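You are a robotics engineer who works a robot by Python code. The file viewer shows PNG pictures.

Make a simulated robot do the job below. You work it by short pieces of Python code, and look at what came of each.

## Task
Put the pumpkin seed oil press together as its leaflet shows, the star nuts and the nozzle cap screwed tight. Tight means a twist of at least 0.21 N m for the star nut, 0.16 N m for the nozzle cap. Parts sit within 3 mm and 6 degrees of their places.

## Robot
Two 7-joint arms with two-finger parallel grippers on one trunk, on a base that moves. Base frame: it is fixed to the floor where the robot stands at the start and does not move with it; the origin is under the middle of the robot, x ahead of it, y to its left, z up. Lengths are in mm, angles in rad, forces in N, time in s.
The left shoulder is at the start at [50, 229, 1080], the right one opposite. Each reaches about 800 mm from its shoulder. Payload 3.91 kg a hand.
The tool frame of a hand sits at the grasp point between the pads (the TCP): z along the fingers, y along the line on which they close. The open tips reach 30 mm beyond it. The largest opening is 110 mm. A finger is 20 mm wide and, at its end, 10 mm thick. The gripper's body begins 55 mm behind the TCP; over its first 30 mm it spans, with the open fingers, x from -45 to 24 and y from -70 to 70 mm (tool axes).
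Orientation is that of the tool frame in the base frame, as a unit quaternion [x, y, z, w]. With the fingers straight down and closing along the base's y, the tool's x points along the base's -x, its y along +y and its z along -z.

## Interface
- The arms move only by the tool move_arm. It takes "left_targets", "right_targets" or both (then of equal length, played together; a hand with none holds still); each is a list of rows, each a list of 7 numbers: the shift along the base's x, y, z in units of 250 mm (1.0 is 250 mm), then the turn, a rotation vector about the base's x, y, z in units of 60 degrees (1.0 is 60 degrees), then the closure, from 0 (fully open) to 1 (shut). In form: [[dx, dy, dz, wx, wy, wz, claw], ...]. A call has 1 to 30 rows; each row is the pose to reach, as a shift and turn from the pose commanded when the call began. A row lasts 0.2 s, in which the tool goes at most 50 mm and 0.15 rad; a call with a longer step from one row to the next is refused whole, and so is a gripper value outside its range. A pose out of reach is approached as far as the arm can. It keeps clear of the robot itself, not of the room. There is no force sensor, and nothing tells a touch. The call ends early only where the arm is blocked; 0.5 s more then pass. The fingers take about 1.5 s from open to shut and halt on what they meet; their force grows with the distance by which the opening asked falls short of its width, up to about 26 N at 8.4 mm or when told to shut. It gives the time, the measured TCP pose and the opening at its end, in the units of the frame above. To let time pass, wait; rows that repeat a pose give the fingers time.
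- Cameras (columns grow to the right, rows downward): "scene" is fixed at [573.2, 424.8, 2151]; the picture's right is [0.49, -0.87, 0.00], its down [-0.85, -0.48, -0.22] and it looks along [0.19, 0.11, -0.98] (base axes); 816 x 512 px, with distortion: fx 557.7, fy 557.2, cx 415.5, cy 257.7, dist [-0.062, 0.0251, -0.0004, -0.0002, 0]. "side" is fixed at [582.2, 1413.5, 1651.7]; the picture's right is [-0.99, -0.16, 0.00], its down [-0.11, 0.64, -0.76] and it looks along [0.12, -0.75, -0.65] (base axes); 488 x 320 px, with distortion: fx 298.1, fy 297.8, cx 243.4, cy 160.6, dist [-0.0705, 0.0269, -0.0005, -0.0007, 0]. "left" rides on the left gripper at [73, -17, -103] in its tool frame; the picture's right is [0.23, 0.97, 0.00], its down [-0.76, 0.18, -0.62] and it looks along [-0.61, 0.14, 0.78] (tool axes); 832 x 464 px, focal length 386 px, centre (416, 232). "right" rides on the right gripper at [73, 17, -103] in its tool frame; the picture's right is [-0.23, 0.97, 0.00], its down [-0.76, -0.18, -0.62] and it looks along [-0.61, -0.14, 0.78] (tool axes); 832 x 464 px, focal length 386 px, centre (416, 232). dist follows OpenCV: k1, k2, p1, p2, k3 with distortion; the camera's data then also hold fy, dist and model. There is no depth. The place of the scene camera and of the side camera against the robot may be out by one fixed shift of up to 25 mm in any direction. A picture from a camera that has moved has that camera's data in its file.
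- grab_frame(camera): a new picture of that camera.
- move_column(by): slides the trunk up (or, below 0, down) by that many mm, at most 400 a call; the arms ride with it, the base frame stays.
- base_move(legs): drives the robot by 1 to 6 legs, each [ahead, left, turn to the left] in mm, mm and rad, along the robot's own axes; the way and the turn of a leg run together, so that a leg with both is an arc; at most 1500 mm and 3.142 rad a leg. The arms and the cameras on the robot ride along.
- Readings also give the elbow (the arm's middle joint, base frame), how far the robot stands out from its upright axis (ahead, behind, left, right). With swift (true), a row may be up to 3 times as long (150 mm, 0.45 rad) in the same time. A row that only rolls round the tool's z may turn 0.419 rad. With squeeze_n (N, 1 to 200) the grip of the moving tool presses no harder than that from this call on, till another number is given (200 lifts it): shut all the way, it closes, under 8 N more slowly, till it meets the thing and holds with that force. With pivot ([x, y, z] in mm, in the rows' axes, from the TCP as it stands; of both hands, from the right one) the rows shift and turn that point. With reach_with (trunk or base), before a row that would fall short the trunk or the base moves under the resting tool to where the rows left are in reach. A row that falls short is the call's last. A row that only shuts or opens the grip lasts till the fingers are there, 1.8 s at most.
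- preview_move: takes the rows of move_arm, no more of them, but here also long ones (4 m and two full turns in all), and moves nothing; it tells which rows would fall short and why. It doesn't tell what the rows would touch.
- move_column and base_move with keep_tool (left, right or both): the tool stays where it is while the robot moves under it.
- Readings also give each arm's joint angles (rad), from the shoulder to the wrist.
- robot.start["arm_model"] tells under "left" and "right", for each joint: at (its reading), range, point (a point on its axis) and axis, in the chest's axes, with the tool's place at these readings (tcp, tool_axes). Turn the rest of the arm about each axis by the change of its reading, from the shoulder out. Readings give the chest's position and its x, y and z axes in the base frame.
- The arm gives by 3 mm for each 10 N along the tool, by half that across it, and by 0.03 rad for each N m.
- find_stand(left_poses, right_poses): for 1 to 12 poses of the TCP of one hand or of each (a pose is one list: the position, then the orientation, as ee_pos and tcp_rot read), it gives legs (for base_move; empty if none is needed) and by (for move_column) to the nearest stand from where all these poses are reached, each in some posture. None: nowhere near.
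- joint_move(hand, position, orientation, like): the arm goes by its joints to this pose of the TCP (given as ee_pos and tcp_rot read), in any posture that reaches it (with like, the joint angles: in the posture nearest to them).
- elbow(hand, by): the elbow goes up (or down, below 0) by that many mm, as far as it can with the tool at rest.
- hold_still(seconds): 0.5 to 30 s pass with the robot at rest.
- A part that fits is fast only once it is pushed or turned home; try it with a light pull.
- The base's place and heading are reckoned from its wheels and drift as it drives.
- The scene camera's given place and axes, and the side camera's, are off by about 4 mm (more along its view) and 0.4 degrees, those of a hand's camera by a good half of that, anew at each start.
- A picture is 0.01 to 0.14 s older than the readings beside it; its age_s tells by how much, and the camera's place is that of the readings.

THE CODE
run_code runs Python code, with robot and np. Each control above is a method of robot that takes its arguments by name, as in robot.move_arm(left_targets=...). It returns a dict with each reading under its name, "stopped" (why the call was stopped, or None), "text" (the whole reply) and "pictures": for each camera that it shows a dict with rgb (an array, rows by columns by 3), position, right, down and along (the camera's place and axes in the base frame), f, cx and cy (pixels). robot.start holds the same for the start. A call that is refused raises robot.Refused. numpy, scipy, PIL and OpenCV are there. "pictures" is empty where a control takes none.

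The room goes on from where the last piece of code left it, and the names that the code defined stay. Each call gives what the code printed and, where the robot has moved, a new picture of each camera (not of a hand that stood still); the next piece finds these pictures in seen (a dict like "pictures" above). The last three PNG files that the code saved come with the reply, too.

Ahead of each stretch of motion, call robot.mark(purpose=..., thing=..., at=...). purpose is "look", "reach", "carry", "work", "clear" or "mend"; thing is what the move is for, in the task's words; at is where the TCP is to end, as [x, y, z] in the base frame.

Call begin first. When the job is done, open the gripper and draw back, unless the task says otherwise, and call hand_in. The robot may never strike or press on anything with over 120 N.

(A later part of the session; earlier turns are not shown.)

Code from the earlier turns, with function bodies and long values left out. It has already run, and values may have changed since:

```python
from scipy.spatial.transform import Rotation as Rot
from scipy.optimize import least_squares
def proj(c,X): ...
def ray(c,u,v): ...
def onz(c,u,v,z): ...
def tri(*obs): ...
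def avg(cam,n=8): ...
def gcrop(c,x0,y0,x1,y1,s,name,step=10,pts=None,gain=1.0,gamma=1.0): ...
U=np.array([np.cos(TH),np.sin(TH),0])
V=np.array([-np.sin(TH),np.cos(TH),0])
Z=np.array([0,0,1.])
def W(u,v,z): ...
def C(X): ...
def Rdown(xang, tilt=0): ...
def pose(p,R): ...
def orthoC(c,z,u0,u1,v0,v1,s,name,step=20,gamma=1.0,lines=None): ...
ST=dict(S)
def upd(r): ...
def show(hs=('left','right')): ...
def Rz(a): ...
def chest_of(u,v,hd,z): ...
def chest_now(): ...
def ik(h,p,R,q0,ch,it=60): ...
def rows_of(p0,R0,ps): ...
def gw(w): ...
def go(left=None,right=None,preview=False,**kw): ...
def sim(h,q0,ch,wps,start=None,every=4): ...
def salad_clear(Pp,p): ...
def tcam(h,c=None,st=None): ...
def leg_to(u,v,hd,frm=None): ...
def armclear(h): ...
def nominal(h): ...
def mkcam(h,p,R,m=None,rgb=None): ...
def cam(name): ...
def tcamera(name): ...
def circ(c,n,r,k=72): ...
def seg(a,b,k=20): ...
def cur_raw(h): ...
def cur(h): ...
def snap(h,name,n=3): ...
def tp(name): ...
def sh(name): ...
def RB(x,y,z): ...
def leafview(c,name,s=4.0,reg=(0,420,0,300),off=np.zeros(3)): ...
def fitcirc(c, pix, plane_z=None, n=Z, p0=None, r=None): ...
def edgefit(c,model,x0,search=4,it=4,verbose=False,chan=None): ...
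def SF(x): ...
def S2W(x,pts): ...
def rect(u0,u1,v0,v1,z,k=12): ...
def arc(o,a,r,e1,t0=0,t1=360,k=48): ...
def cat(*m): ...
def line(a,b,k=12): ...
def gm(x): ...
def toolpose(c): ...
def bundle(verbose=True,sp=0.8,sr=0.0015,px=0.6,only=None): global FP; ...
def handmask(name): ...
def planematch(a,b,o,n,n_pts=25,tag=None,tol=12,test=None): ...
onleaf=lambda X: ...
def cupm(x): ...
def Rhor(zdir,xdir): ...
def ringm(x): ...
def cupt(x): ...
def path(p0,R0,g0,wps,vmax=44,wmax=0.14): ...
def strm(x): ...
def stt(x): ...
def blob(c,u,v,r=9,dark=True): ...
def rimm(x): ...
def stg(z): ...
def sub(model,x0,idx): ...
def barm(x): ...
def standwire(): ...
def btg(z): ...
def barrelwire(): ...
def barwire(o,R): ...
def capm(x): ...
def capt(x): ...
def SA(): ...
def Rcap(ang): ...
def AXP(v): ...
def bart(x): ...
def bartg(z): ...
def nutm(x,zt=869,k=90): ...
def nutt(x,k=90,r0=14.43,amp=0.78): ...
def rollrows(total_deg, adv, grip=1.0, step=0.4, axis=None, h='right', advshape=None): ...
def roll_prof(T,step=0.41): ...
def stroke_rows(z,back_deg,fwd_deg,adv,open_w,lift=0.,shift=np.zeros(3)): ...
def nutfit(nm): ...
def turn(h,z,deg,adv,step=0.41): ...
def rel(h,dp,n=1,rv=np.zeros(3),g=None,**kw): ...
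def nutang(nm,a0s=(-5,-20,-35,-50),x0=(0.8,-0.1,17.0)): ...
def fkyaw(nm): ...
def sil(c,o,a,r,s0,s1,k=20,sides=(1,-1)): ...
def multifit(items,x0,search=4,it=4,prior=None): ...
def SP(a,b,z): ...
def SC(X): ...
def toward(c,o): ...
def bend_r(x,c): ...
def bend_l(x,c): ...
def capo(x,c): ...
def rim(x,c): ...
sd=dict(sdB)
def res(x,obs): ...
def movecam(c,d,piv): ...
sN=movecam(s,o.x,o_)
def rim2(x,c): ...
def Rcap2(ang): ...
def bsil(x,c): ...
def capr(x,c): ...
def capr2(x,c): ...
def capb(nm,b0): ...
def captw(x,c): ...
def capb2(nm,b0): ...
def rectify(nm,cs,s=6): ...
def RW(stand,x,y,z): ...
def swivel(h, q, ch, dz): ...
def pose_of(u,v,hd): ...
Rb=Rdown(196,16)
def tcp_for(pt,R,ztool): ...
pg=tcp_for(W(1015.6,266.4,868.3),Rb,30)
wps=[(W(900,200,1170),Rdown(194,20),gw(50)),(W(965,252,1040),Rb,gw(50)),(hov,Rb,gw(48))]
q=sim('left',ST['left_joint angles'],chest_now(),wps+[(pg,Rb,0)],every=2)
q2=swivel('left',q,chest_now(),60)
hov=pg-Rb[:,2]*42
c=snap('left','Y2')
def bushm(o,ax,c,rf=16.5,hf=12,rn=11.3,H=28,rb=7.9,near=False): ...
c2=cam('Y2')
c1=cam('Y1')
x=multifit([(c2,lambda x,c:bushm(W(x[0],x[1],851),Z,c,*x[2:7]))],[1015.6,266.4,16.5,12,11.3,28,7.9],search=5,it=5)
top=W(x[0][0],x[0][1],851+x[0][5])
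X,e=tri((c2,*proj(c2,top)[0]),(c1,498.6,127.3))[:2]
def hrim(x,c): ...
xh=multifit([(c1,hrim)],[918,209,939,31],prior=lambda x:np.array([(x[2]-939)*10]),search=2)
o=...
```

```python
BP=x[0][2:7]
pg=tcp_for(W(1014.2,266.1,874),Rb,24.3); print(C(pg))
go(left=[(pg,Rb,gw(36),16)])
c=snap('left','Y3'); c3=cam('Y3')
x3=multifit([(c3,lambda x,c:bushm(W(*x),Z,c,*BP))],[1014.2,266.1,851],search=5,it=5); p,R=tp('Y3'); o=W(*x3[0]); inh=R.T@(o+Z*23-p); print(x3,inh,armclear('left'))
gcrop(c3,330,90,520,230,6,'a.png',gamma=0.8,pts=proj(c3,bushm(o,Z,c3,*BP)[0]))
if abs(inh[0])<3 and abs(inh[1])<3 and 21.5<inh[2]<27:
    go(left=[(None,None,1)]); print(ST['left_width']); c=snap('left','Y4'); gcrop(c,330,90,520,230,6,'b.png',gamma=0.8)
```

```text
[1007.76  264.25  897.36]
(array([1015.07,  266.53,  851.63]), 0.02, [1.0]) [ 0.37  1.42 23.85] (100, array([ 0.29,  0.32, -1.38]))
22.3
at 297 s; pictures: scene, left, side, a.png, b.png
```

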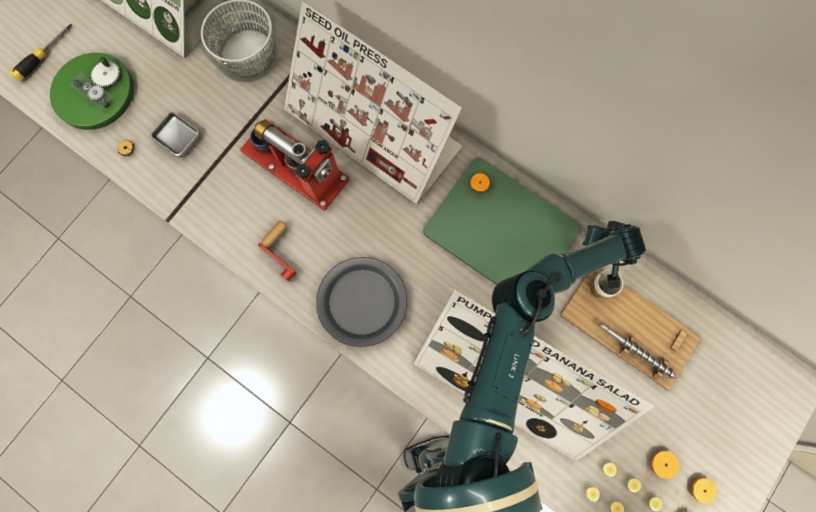

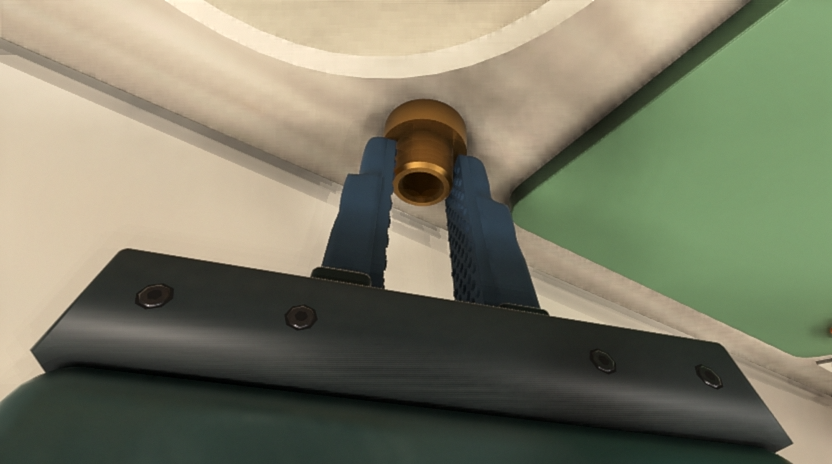

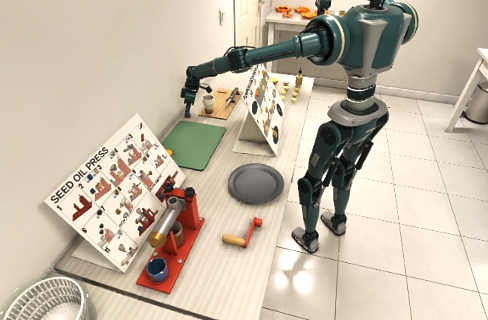

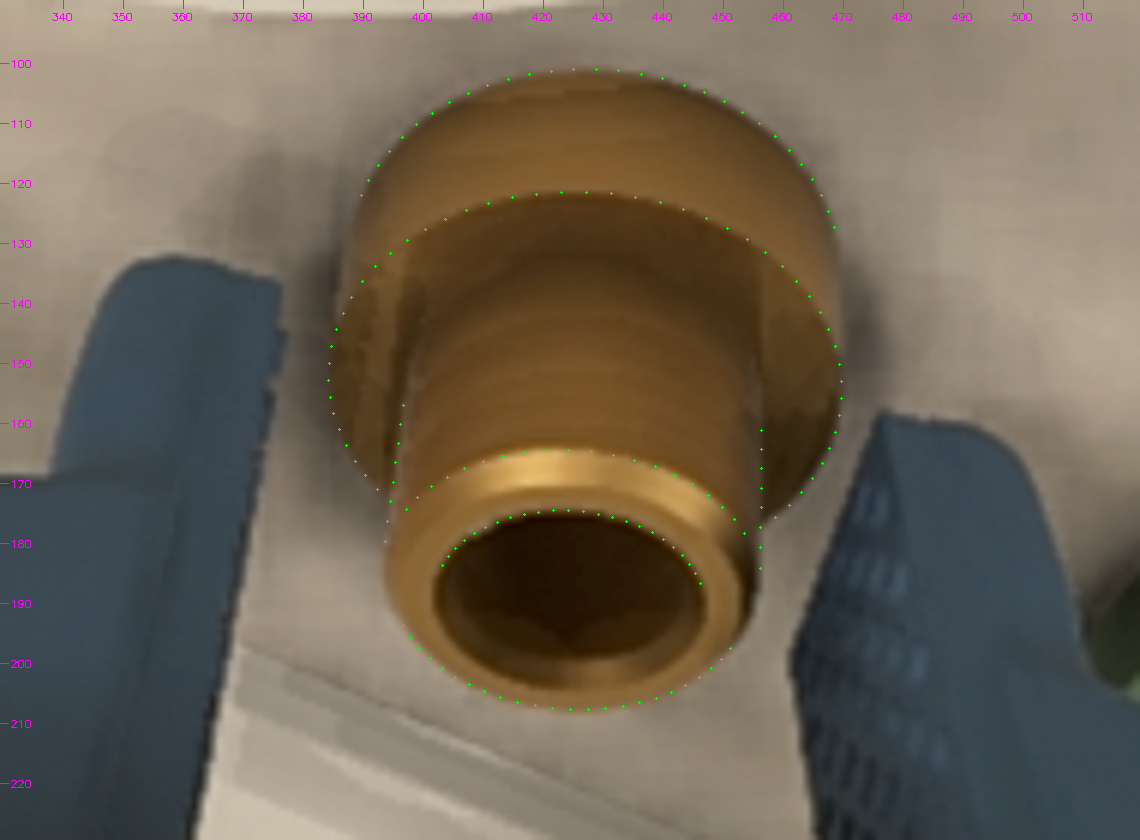

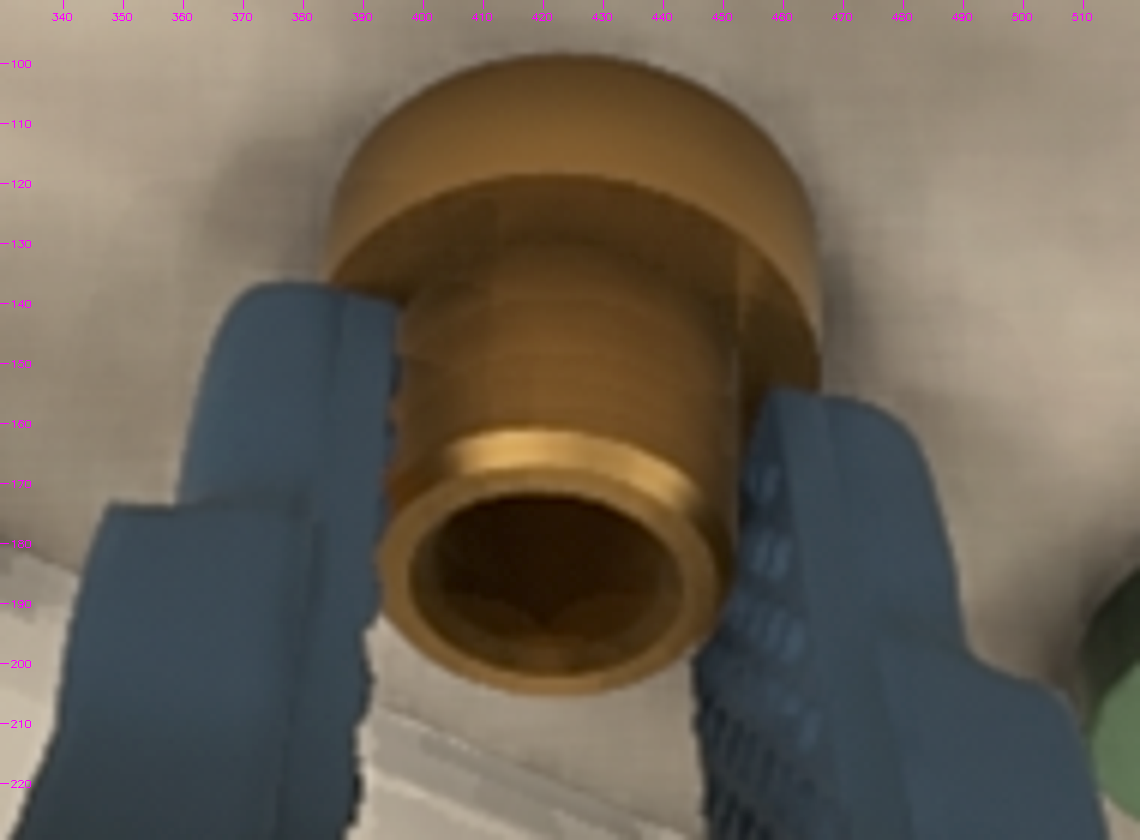

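```python
SBn=(230.6,177.2,-45.0)
pT=RW(SBn,470,345,1218)
robot.mark(purpose='carry',thing='bush',at=[float(x) for x in pT])
p,R=cur('left')
go(left=[(p+Z*40-U*6,None,1,25),(W(965,252,1040),None,1),(W(905,200,1175),Rdown(194,20),1),(pT,Rdown(190,24),1)])
c=snap('left','Y5'); show(['left']); print(armclear('left'))
def bushfit(nm,x0,BPx=None,search=5):
    def m(x,c):
        ax=Rot.from_rotvec([x[3],x[4],0]).as_matrix()@np.array([0,0,-1.]); return bushm(x[:3],ax,c,*BP)
    return multifit([(tcamera(nm),m)],x0,search=search,it=5)
for nm in ('Y4','Y5'): xx=bushfit(nm,[6.5,0,46,0,np.radians(16)]); print(nm,np.round(xx[0][:3],2),np.round(np.degrees(xx[0][3:]),1),xx[1:])
print('A2 sheet corner',C(onz(cam('A2'),147,30,852)),C(onz(cam('A2'),60,15,852)),'A2 worm',C(onz(cam('A2'),290,80,882)))
sd['rgb']=avg('side')['rgb']; gcrop(sd,190,40,320,170,8,'a.png')
```

```text
left uvz [ 805.98   88.07 1218.49] x [-0.9, -0.155, -0.407] z [0.4, 0.079, -0.913] w 22.3 q [1.728, 1.038, -1.415, 1.869, -1.834, 1.909, -1.454] elb [ 728.67  363.36 1315.1 ]
base [230.56 177.17] -45.02 chest z 1283.6 out [577.0, 295.0, 552.0, 480.0] t 300.6
(148, array([ 0.08, -0.37,  0.12]))
Y4 [ 7.3  -0.14 46.02] [-0.2 15.5] (0.04, [0.9])
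Y5 [ 7.27 -0.13 46.33] [-0.1 15.7] (0.22, [0.9])
A2 sheet corner [777.36  90.85 852.  ] [728.65  87.68 852.  ] A2 worm [869.72  91.95 882.  ]
at 301 s; pictures: scene, left, side, a.png
```

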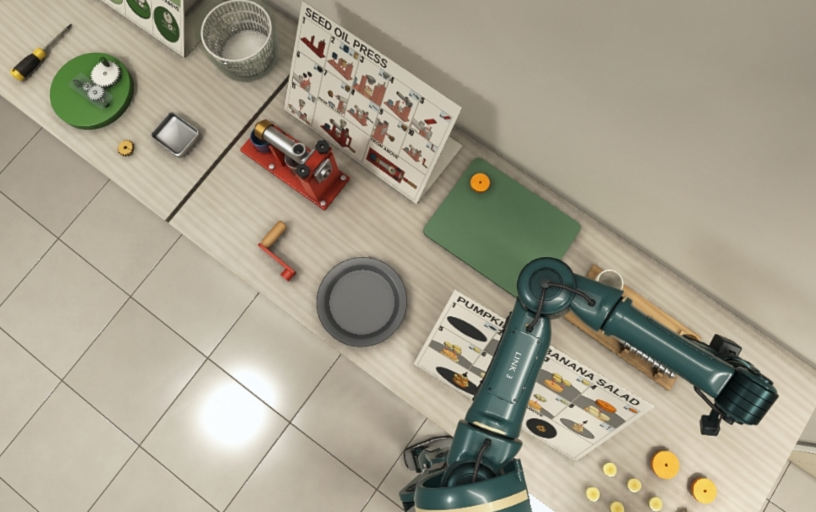

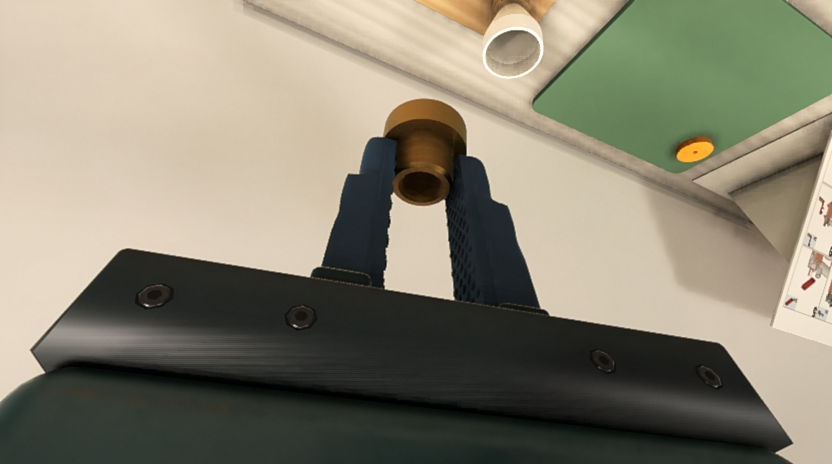

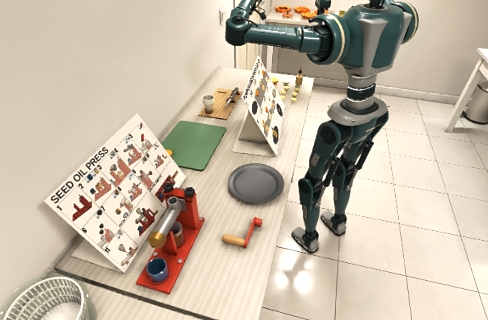

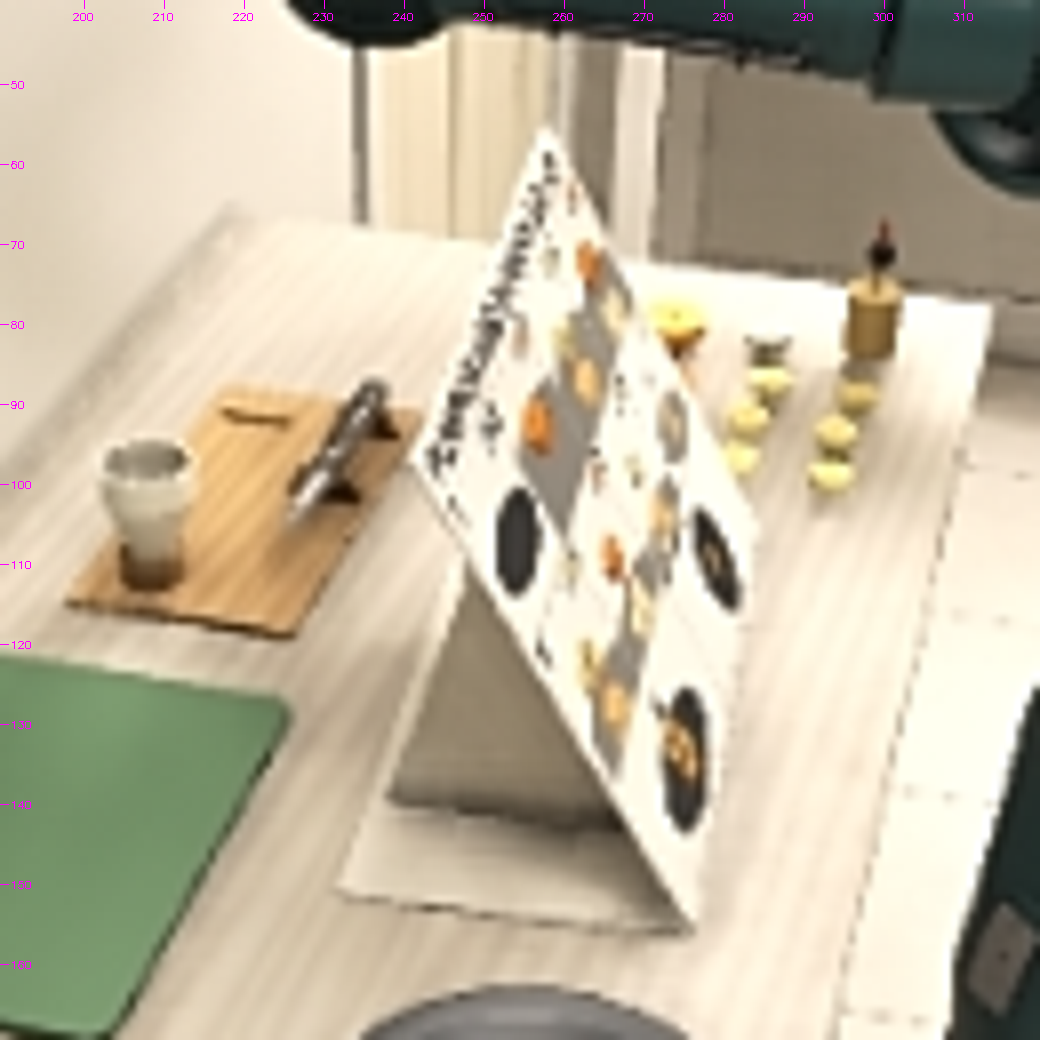

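```python
SW=(276,190,4)
ch=chest_of(*SW,1281); Rw=Rdown(87.6)
q=sim('right',ST['right_joint angles'],ch,[(W(832,62,1100),Rdown(86),0),(W(837,67,960),Rw,0),(W(837,67,902),Rw,0)],every=2)
robot.mark(purpose='reach',thing='worm',at=[float(x) for x in W(837,67,902)])
r=upd(robot.base_move(legs=[leg_to(*SW)])); show()
c=snap('right','Z0'); cl=snap('left','Z0l'); print(armclear('left'),armclear('right'))
```

```text
0 [ 795.   28. 1184.] [ 1.71  0.68 -1.48  1.53 -1.47  1.75 -0.23] 0.0 0.0 elb [ 604. -197. 1317.] wr [ 795.   29. 1374.] salad 120
2 [ 826.   56. 1115.] [ 1.59  0.57 -1.53  1.4  -1.56  1.63 -0.54] 0.0 0.0 elb [ 623. -166. 1287.] wr [ 826.   56. 1305.] salad 123
4 [ 834.   64. 1032.] [ 1.46  0.52 -1.58  1.32 -1.65  1.48 -0.64] 0.0 0.0 elb [ 628. -152. 1250.] wr [ 834.   64. 1222.] salad 131
6 [837.  67. 945.] [ 1.32  0.46 -1.64  1.2  -1.72  1.33 -0.69] 0.0 0.0 elb [ 627. -135. 1210.] wr [ 837.   67. 1135.] salad 100
8 [837.  67. 906.] [ 1.26  0.42 -1.65  1.12 -1.74  1.26 -0.72] 0.0 0.0 elb [ 625. -125. 1191.] wr [ 837.   67. 1096.] salad 87
9 [837.  67. 902.] [ 1.25  0.42 -1.66  1.11 -1.74  1.25 -0.73] 0.0 0.0 elb [ 625. -123. 1189.] wr [ 837.   67. 1092.] salad 86
left uvz [ 708.6   577.67 1219.2 ] x [-0.452, -0.794, -0.408] z [0.194, 0.359, -0.913] w 22.3 q [1.73, 1.038, -1.414, 1.869, -1.834, 1.911, -1.456] elb [ 448.67  692.56 1316.3 ]
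right uvz [ 793.39   36.23 1203.2 ] x [0.427, 0.904, -0.003] z [-0.0, -0.003, -1.0] w 50.6 q [1.737, 0.705, -1.464, 1.557, -1.447, 1.789, -0.157] elb [ 612.65 -193.97 1326.9 ]
base [273.13 188.64] 5.91 chest z 1282.9 out [577.0, 295.0, 551.0, 481.0] t 303.3
(150, array([ 0.39, -0.  ,  0.14])) (129, array([-0.37, -0.28,  0.01]))
at 303 s; pictures: scene, right, left, side
```

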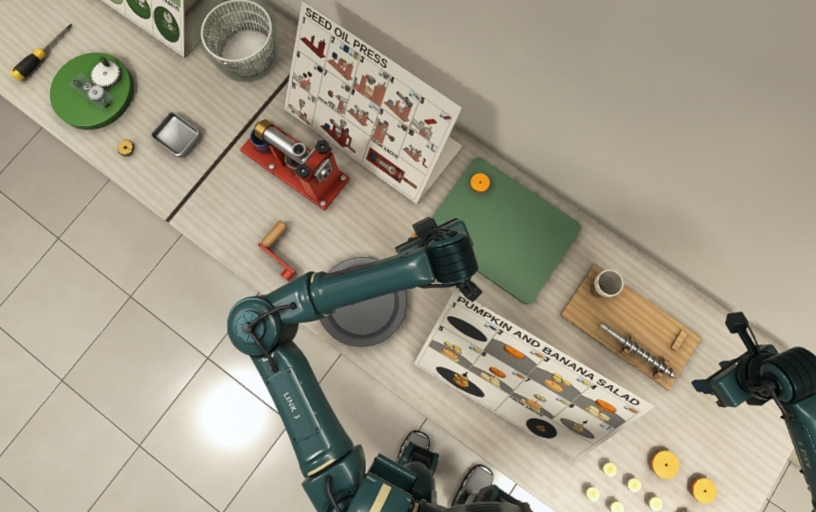

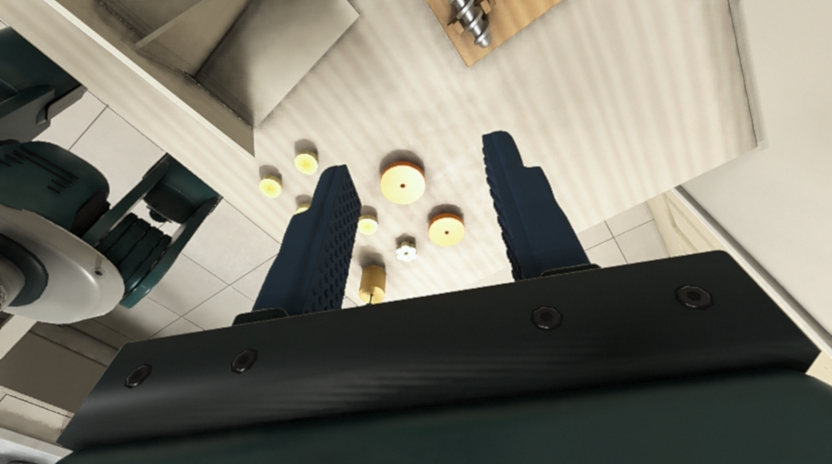

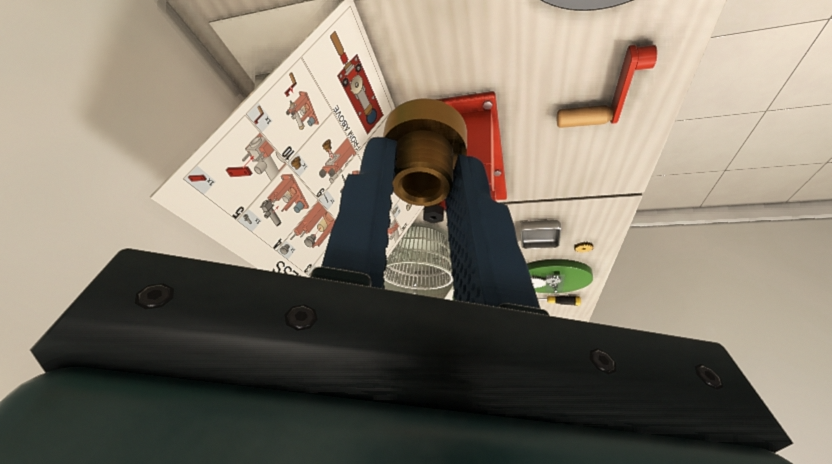

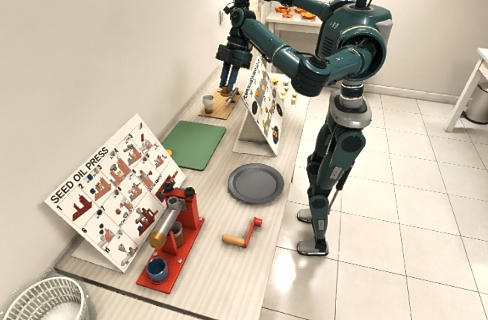

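```python
c=cam('Z0'); sN['rgb']=avg('scene')['rgb']
gcrop(c,400,0,580,90,7,'a.png',gamma=0.8); gcrop(sN,560,330,730,480,6,'b.png')
prs=[('tray corner',(470.5,66),(669.5,389.5),857),('slice',(402.5,185.5),(665.5,465),864),('slice2',(446.5,231.5),(703.5,491),864),('foot',(253,155),(577.5,459.5),852),('tip',(484,46),(676,377),882)]
A=[];B=[]
for n,pa,pb,z in prs: A.append(C(onz(c,*pa,z))[:2]); B.append(C(onz(sN,*pb,z))[:2]); print(n,A[-1],B[-1])
cl=cam('Z0l'); print('stand corner',C(onz(cl,495,91.5,862.3)),C(SP(-51,-39.8,862.3)))
```

```text
tray corner [810.82 -39.47] [819.67 -12.52]
slice [ 656.35 -108.44] [670.64 -85.12]
slice2 [ 656.63 -208.86] [ 670.99 -183.51]
foot [528.98  41.89] [570.25  80.01]
tip [833.82 -24.29] [845.93  -1.57]
stand corner [717.38 855.4  862.3 ] [709.78 886.31 862.3 ]
at 303 s; pictures: a.png, b.png
```

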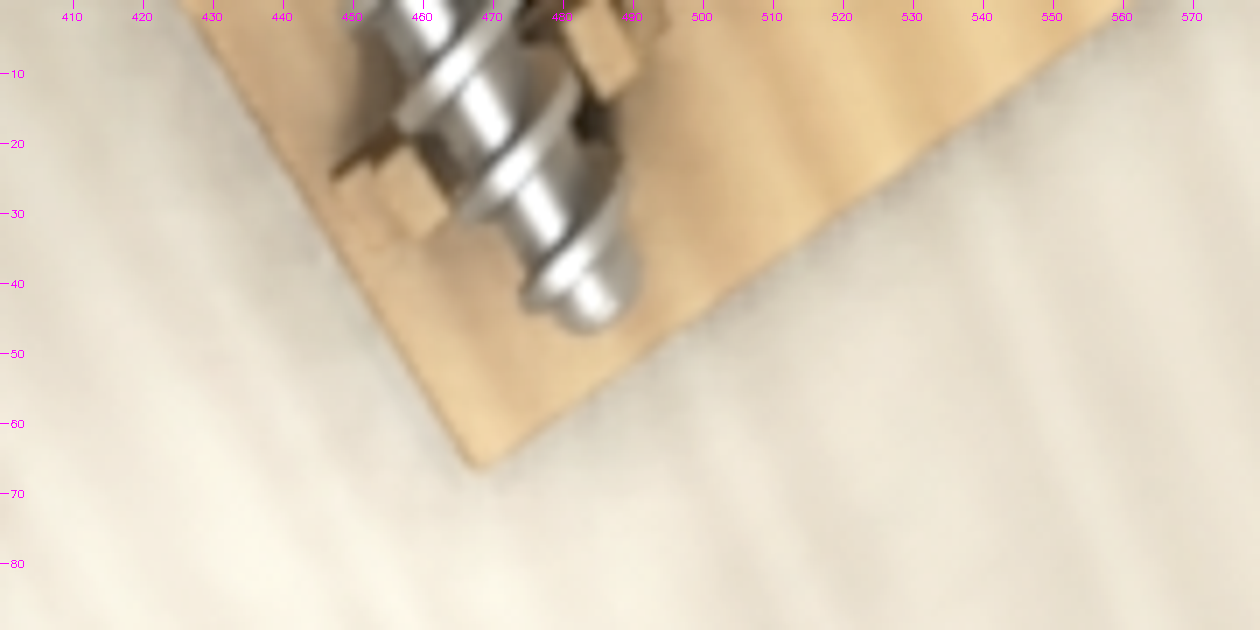

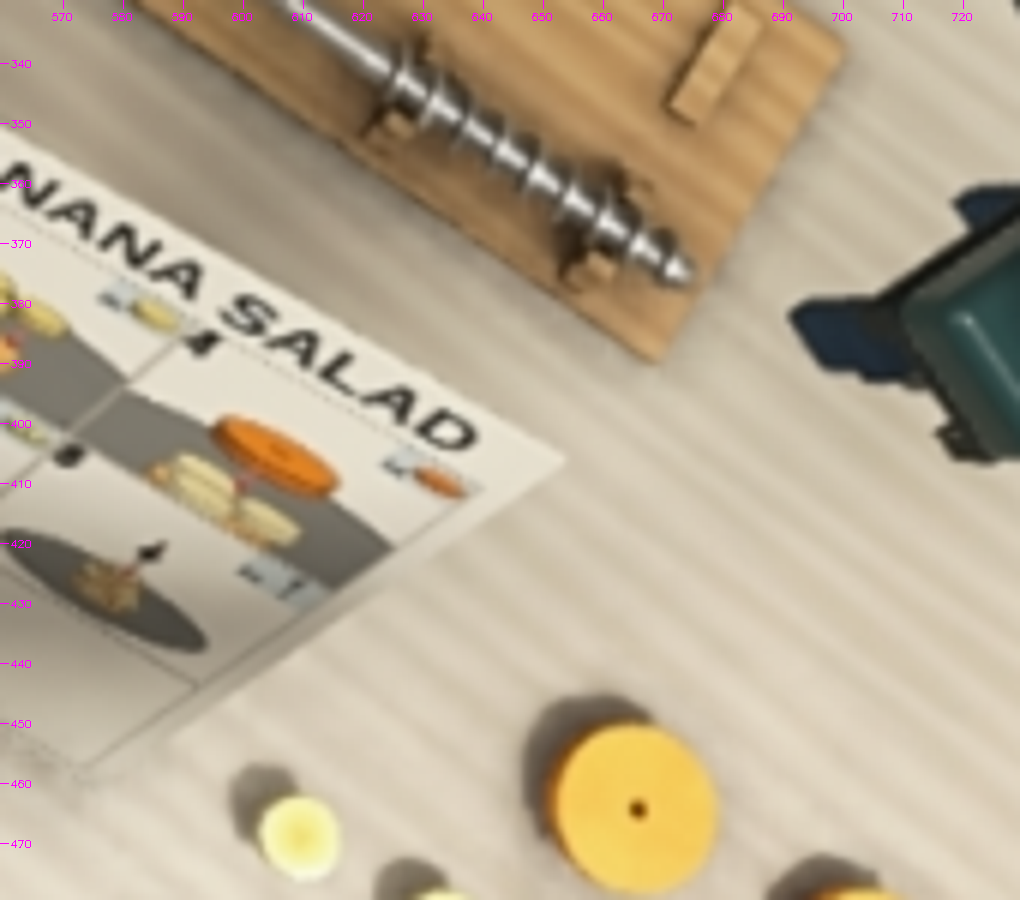

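```python
SAL=[W(683,480,1114),W(705,67,1114)]
Rw=Rdown(88.1)
robot.mark(purpose='reach',thing='worm',at=[float(x) for x in W(837.3,74.5,902)])
go(right=[(W(832,62,1120),Rdown(80),gw(48)),(W(837,74,1020),Rw,gw(46)),(W(837.3,74.5,958),Rw,gw(44),35)])
c=snap('right','Z1'); show(['right']); print(armclear('right'))
gcrop(c,300,0,540,300,4,'a.png',gamma=0.8)
```

```text
right uvz [837.3   75.3  958.79] x [0.037, 0.999, 0.002] z [0.001, 0.002, -1.0] w 44.4 q [1.33, 0.501, -1.614, 1.255, -1.723, 1.353, -0.658] elb [ 634.69 -135.55 1214.9 ]
base [273.12 188.74] 5.91 chest z 1283.8 out [605.0, 295.0, 552.0, 424.0] t 305.6
(106, array([-0.84, -0.34, -0.15]))
at 306 s; pictures: scene, right, side, a.png
```

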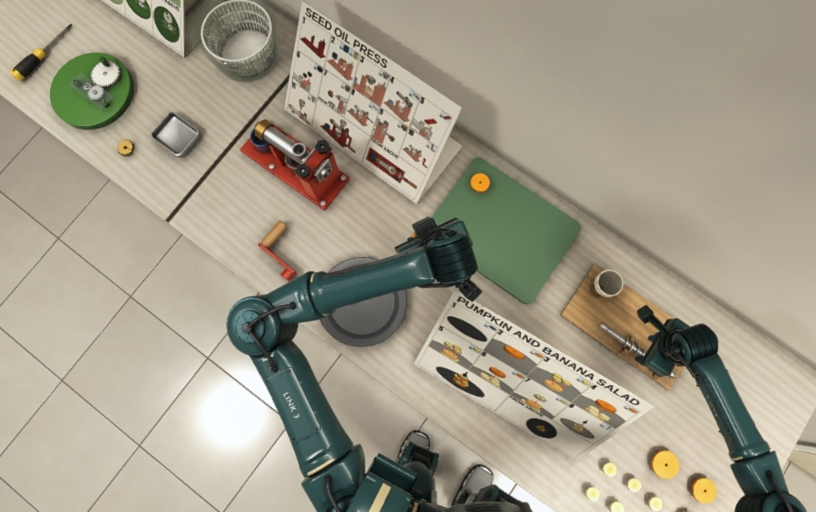

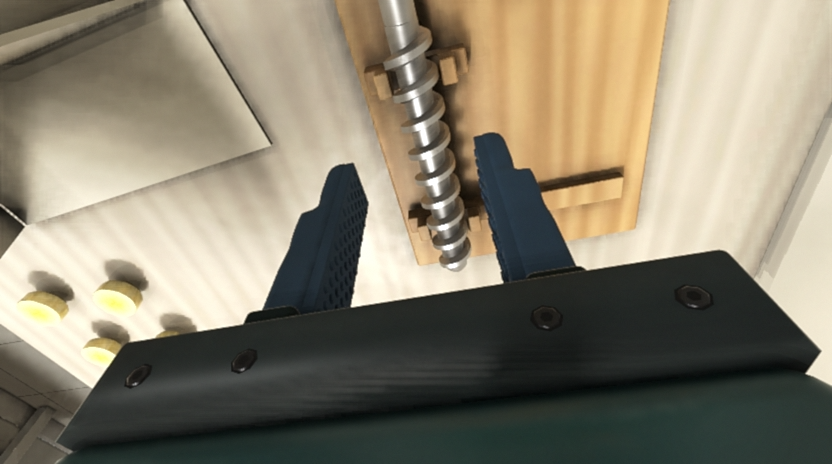

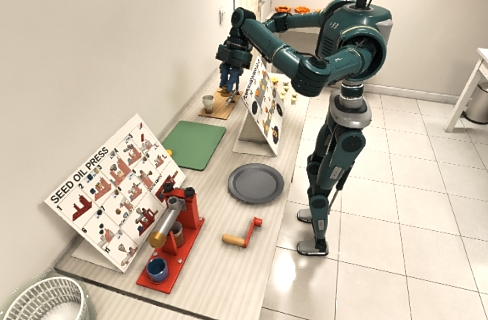

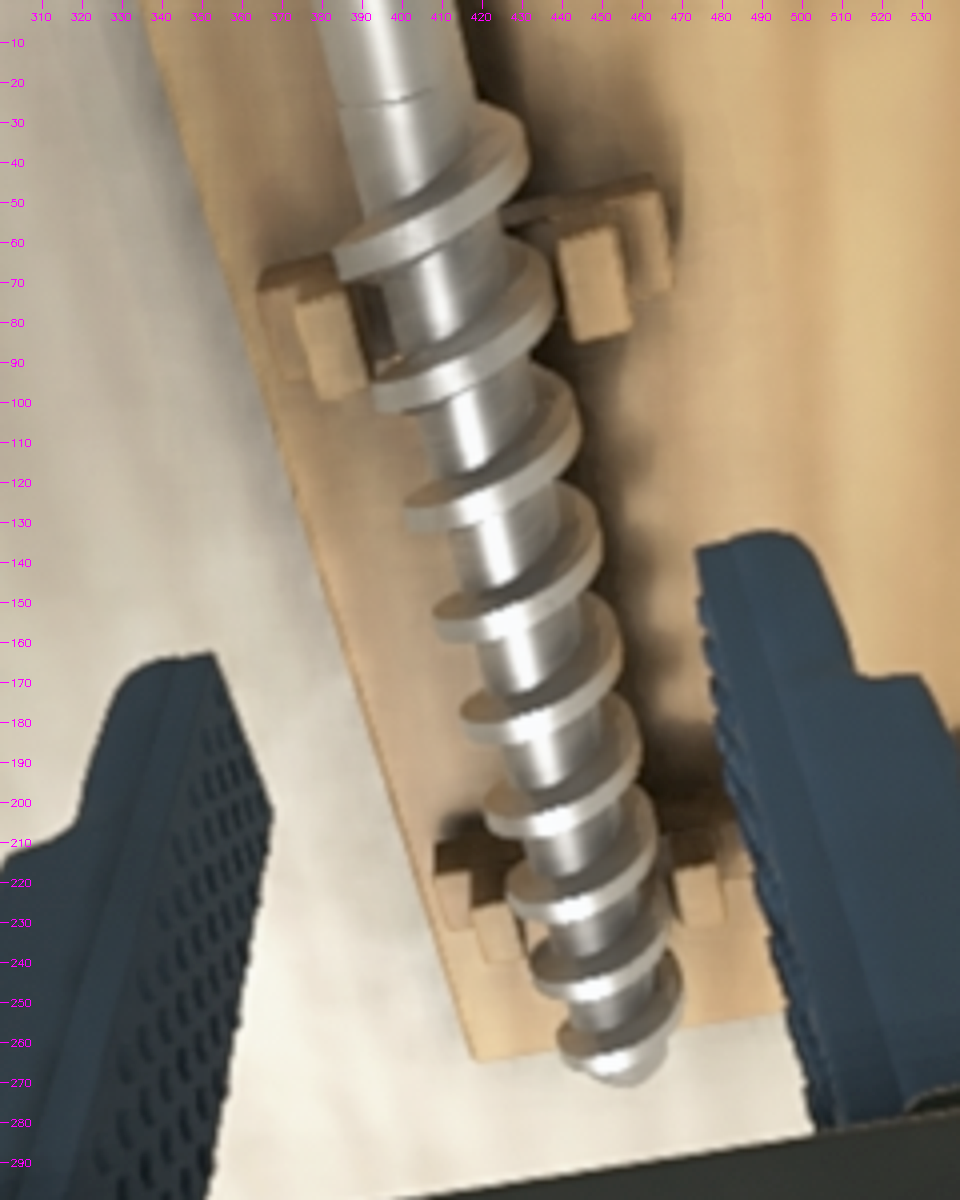

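```python
c1=cam('Z1'); c0=cam('Z0')
Lp=[(383.5,63),(393,97),(401,128),(408,153),(415,178),(420.5,201),(426,222),(432,242)]
Rp=[(431.5,37),(438.5,72),(444.5,105),(450.3,136),(455.3,162),(459.8,187),(463.8,209),(467.3,229),(470.3,247)]
def raydist(c,px,o,d):
    r=ray(c,*px); n=np.cross(r,d); n/=np.linalg.norm(n); return (c['position']-o)@n
def axis_of(x): a=np.radians(x[2]); return W(x[0],75,x[1]),np.cos(a)*U+np.sin(a)*V
def f(x):
    o,d=axis_of(x)
    return np.r_[[abs(raydist(c1,p_,o,d))-x[3] for p_ in Lp+Rp],[abs(raydist(c0,p_,o,d))-x[3] for p_ in [(456.3,16),(465,29.5),(488.7,23)]],(x[3]-11.4)*1]
o=least_squares(f,[837,882,88,11.4]); print(o.x,np.round(o.fun,2)); WX=o.x; wo,wd=axis_of(WX)
print('tray corner',C(tri((c1,417.5,264.3),(c0,468.3,66.5))[0]),'post',C(tri((c1,425,239.5),(c0,459.5,34))[0]))
def along(c,px,o,d):
    r=ray(c,*px); A_=np.stack([d,-r],1); s_=np.linalg.lstsq(A_,c['position']-o,rcond=None)[0]; return s_[0]
print('L',np.round([along(c1,p_,wo,wd) for p_ in Lp],1),'R',np.round([along(c1,p_,wo,wd) for p_ in Rp],1))
print('tip',along(c0,(484,47),wo,wd),along(c1,(455,270),wo,wd))
for px in [(380,99),(391,96),(443.5,84.5),(457,82),(374,75),(453,56)]: print(px,C(onz(c1,*px,880)))
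print('shaft r',[round(raydist(c1,p_,wo,wd),2) for p_ in [(379.5,5),(413,5),(384,25),(417.5,22),(404,108),(432,103)]], 'ring',C(onz(c1,398,24.5,WX[1]+6.5)))
```

```text
[840.8  886.81  87.72  10.95] [ 0.15 -0.03  0.09 -0.06 -0.22  0.1   0.16 -0.2  -0.09  0.1   0.04  0.05  0.12  0.04 -0.01 -0.14 -0.35  0.19 -0.42  0.01 -0.45]
tray corner [807.75 -38.24 856.72] post [820.95  -1.28 875.9 ]
L [ 31.8  17.    2.  -11.3 -25.8 -40.3 -54.8 -69.9] R [ 36.8  22.5   7.7  -7.9 -22.2 -37.3 -51.9 -66.2 -80.1]
tip -98.93876622965236 -96.56335187551512
(380, 99) [823.23  90.47 880.  ]
(391, 96) [828.66  90.45 880.  ]
(443.5, 84.5) [853.55  89.15 880.  ]
(457, 82) [859.76  88.62 880.  ]
(374, 75) [824.08 101.54 880.  ]
(453, 56) [860.29 100.05 880.  ]
shaft r [np.float64(-6.74), np.float64(6.05), np.float64(-6.95), np.float64(6.46), np.float64(-7.36), np.float64(5.59)] ring [841.71 120.43 893.31]
at 306 s; pictures: none, as the robot has not moved
```

```python
Rw=Rdown(87.7); pg=W(840.3-4.7*0.04,70.3,899)
go(right=[(pg,Rw,gw(38),20)])
c=snap('right','Z2'); c2=cam('Z2'); show(['right']); print(armclear('right'))
gcrop(c,320,0,540,300,4,'a.png',gamma=0.8,pts=proj(c2,seg(W(840.3,75,881)-wd*100,W(840.3,75,881)+wd*60,33)))
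```

```text
right uvz [840.42  69.88 900.46] x [0.036, 0.999, 0.001] z [-0.001, 0.001, -1.0] w 38.2 q [1.236, 0.449, -1.639, 1.122, -1.756, 1.251, -0.719] elb [ 629.97 -121.8  1188.  ]
base [273.12 188.74] 5.91 chest z 1283.8 out [607.0, 295.0, 552.0, 410.0] t 307.0
(90, array([-0.81,  0.1 , -0.6 ]))
at 307 s; pictures: scene, right, side, a.png
```

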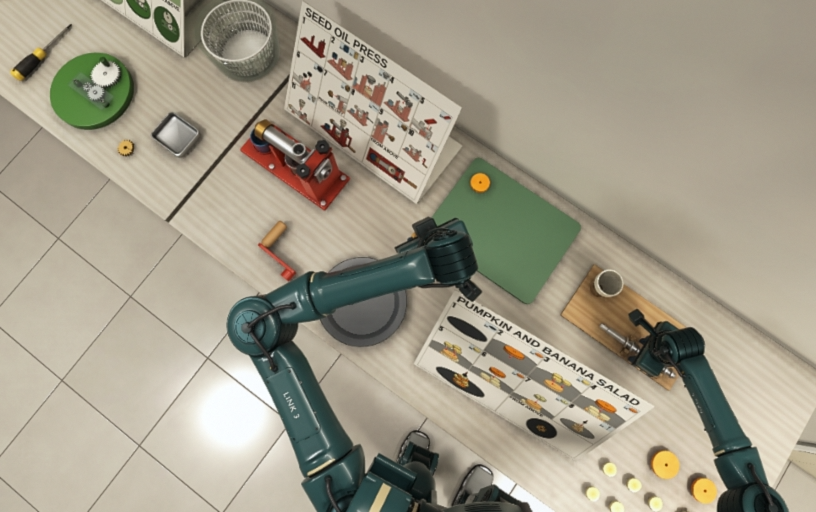

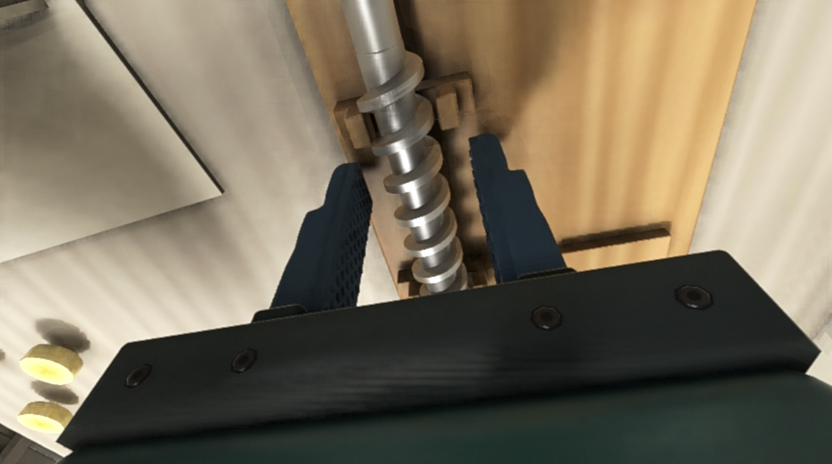

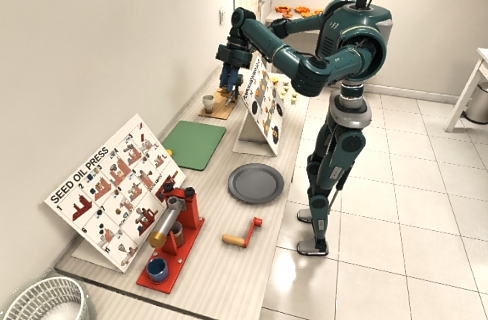

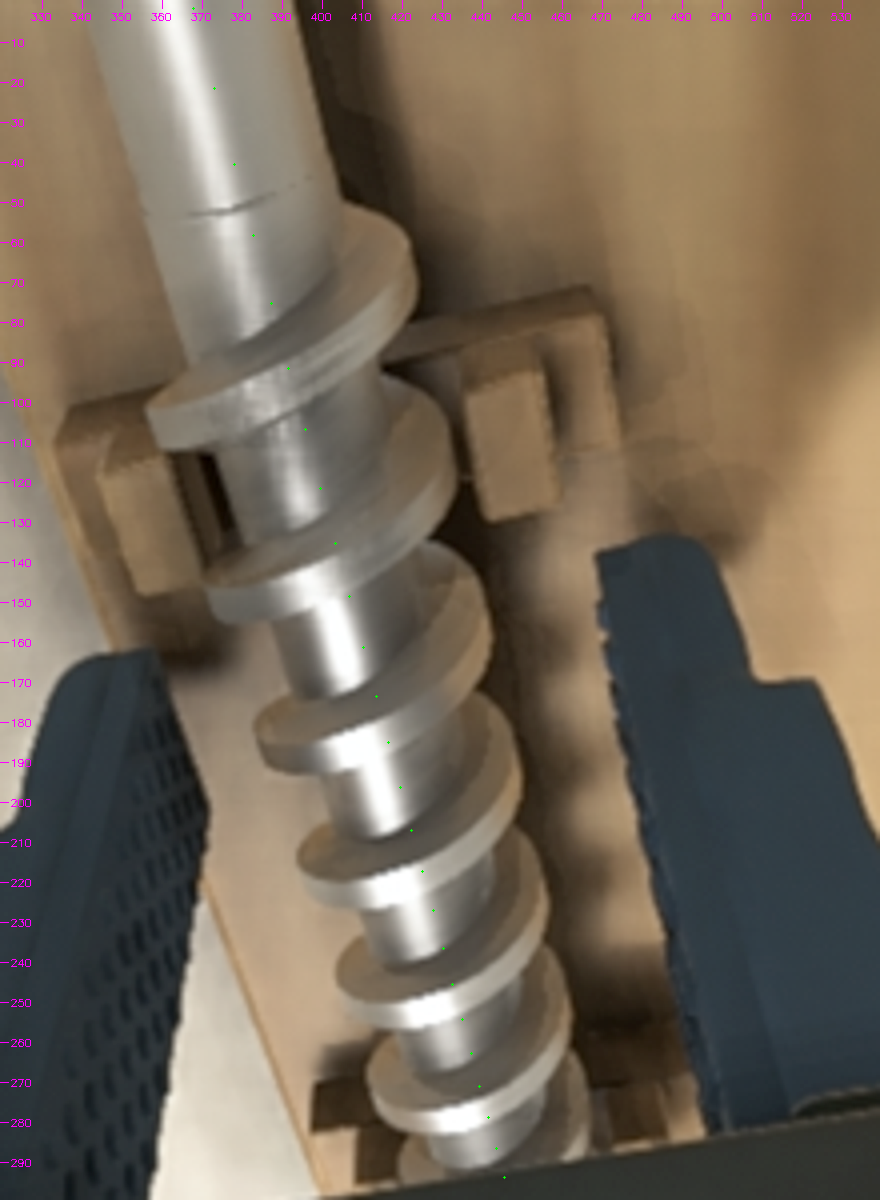

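```python
def helix(c,o,d,e1,R,P,s0,t,smin,smax,hand=1,span=85,k=14):
    e1=e1-d*(d@e1); e1/=np.linalg.norm(e1); e2=np.cross(d,e1); v=c['position']-o; a0=np.arctan2(v@e2,v@e1); a0=np.round(a0,1); out=[]
    for n in range(smin,smax):
        ph=np.linspace(-np.radians(span),np.radians(span),k)+a0
        for dt in (-t/2,t/2):
            s_=s0+n*P+hand*P*ph/(2*np.pi)+dt
            Pt=o+s_[:,None]*d+R*(np.cos(ph)[:,None]*e1+np.sin(ph)[:,None]*e2); T=hand*P/(2*np.pi)*d+R*(-np.sin(ph)[:,None]*e1+np.cos(ph)[:,None]*e2)
            out.append((Pt,T/np.linalg.norm(T,axis=1)[:,None]))
    return cat(*out)
def wm(x,c,lo=-5,hi=3,hand=1):
    o,d=axis_of(x); return cat(helix(c,o,d,Z,x[3],x[4],x[5],x[6],lo,hi,hand),sil(c,o,d,x[7],46,54,6))
best=None
for hand in (1,-1):
    xx=multifit([(c1,lambda x,c:wm(x,c,-5,3,hand)),(c2,lambda x,c:wm(x,c,-4,3,hand))],[840.3,882,87.7,11.3,14.9,4.8,3.2,6.7],search=4,it=5); print(hand,xx)
    if best is None or xx[1]<best[1]: best=xx+(hand,)
HX=best[0]; HAND=best[3]
gcrop(c2,320,0,540,300,4,'a.png',gamma=0.8,pts=proj(c2,wm(HX,c2,-4,3,HAND)[0]))
p,R=tp('Z2'); o,d=axis_of(HX); print(R.T@(o-p),R.T@d)
```

```text
1 (array([840.67, 884.7 ,  87.87,  11.14,  14.54,   5.83,  -0.  ,   6.77]), 0.26, [0.95, 0.9])
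-1 (array([839.81, 880.86,  87.53,  11.31,  15.05,   4.01,   3.25,   6.94]), 0.71, [0.74, 0.68])
[ 5.1   0.08 15.77] [1. 0. 0.]
at 307 s; pictures: a.png
```

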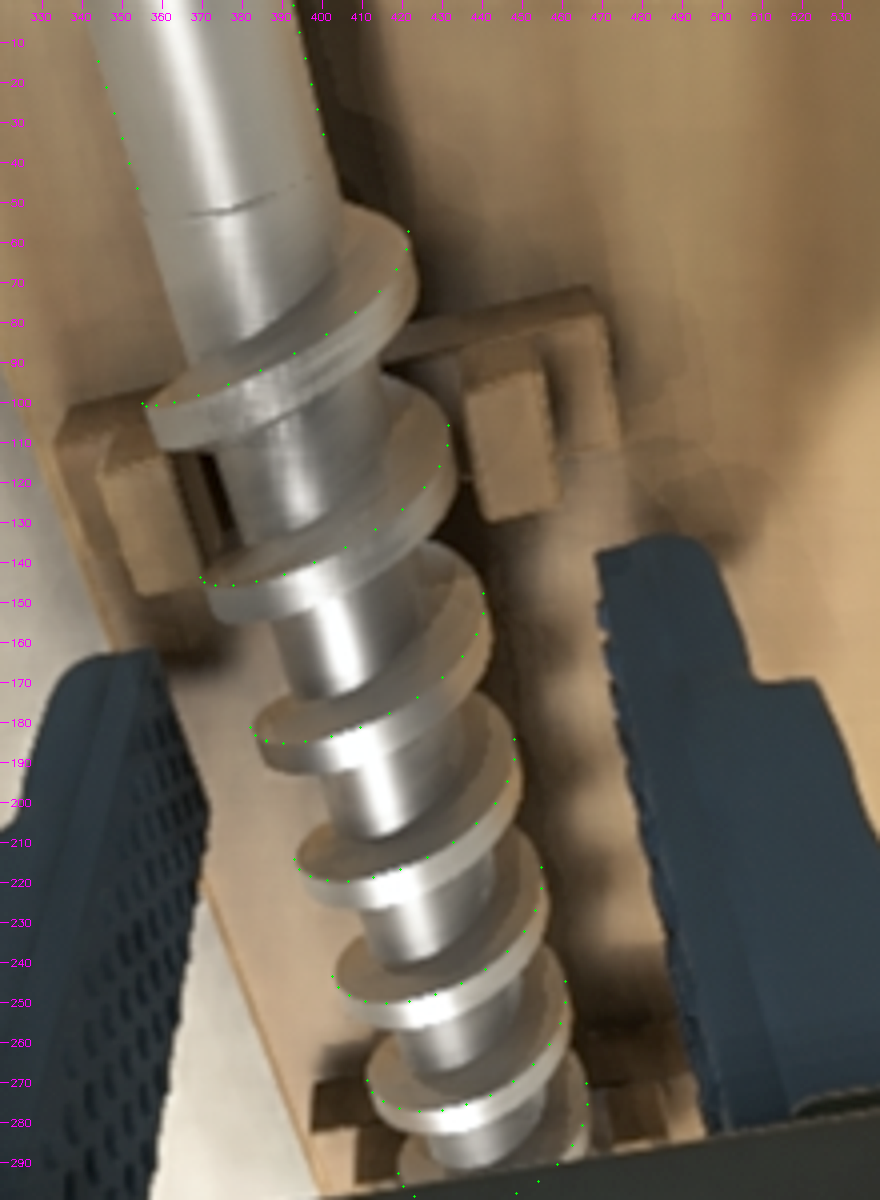

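```python
xx=multifit([(c1,lambda x,c:wm(x,c,-5,3,1)),(c2,lambda x,c:wm(x,c,-4,3,1))],[840.67,884.7,87.87,11.14,14.54,4.35,3.0,6.77],search=2,it=4); print(xx); HX=xx[0]
def wormt(x,c,lo=-3,hi=3):
    # in tool frame: x=(s shift, y, z, yaw, pitch)
    d=np.array([1,x[3],x[4]]); d=d/np.linalg.norm(d); o=np.array([0,x[1],x[2]])+d*x[0]
    return cat(helix(c,o,d,np.array([0,0,-1.]),HX[3],HX[4],HX[5],HX[6],lo,hi,1),sil(c,o,d,HX[7],42,50,8))
def wormfit(nm,x0=(5.1,0,15.8,0,0)):
    x,e,ok=multifit([(tcamera(nm),wormt)],x0,search=4,it=5); print(nm,'s,y,z',np.round(x[:3],2),'yaw,pitch deg',np.round(np.degrees(x[3:]),2),e,ok); return x
wormfit('Z2')
go(right=[(None,None,1)]); print(ST['right_width']); snap('right','Z3'); xw=wormfit('Z3')
if 19<ST['right_width']<24:
    robot.mark(purpose='carry',thing='worm',at=[float(x) for x in W(800,60,1200)])
    p,R=cur('right'); go(right=[(p+Z*35,None,1,12)])
    c=snap('right','Z4'); xw=wormfit('Z4',xw); tc=tcamera('Z4')
    gcrop(c,320,0,540,300,4,'a.png',gamma=0.8,pts=proj(tc,wormt(xw,tc)[0]))
```

```text
(array([840.65, 884.74,  87.85,  11.1 ,  14.59,   4.24,   3.32,   6.77]), 0.25, [0.97, 0.89])
Z2 s,y,z [ 4.61  0.02 16.36] yaw,pitch deg [0.07 0.08] 0.25 [0.98]
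22.4
Z3 s,y,z [ 4.33  0.53 16.53] yaw,pitch deg [0.16 0.16] 0.24 [0.91]
Z4 s,y,z [ 4.27  0.57 16.63] yaw,pitch deg [0.08 0.19] 0.24 [0.88]
at 309 s; pictures: scene, right, side, a.png
```

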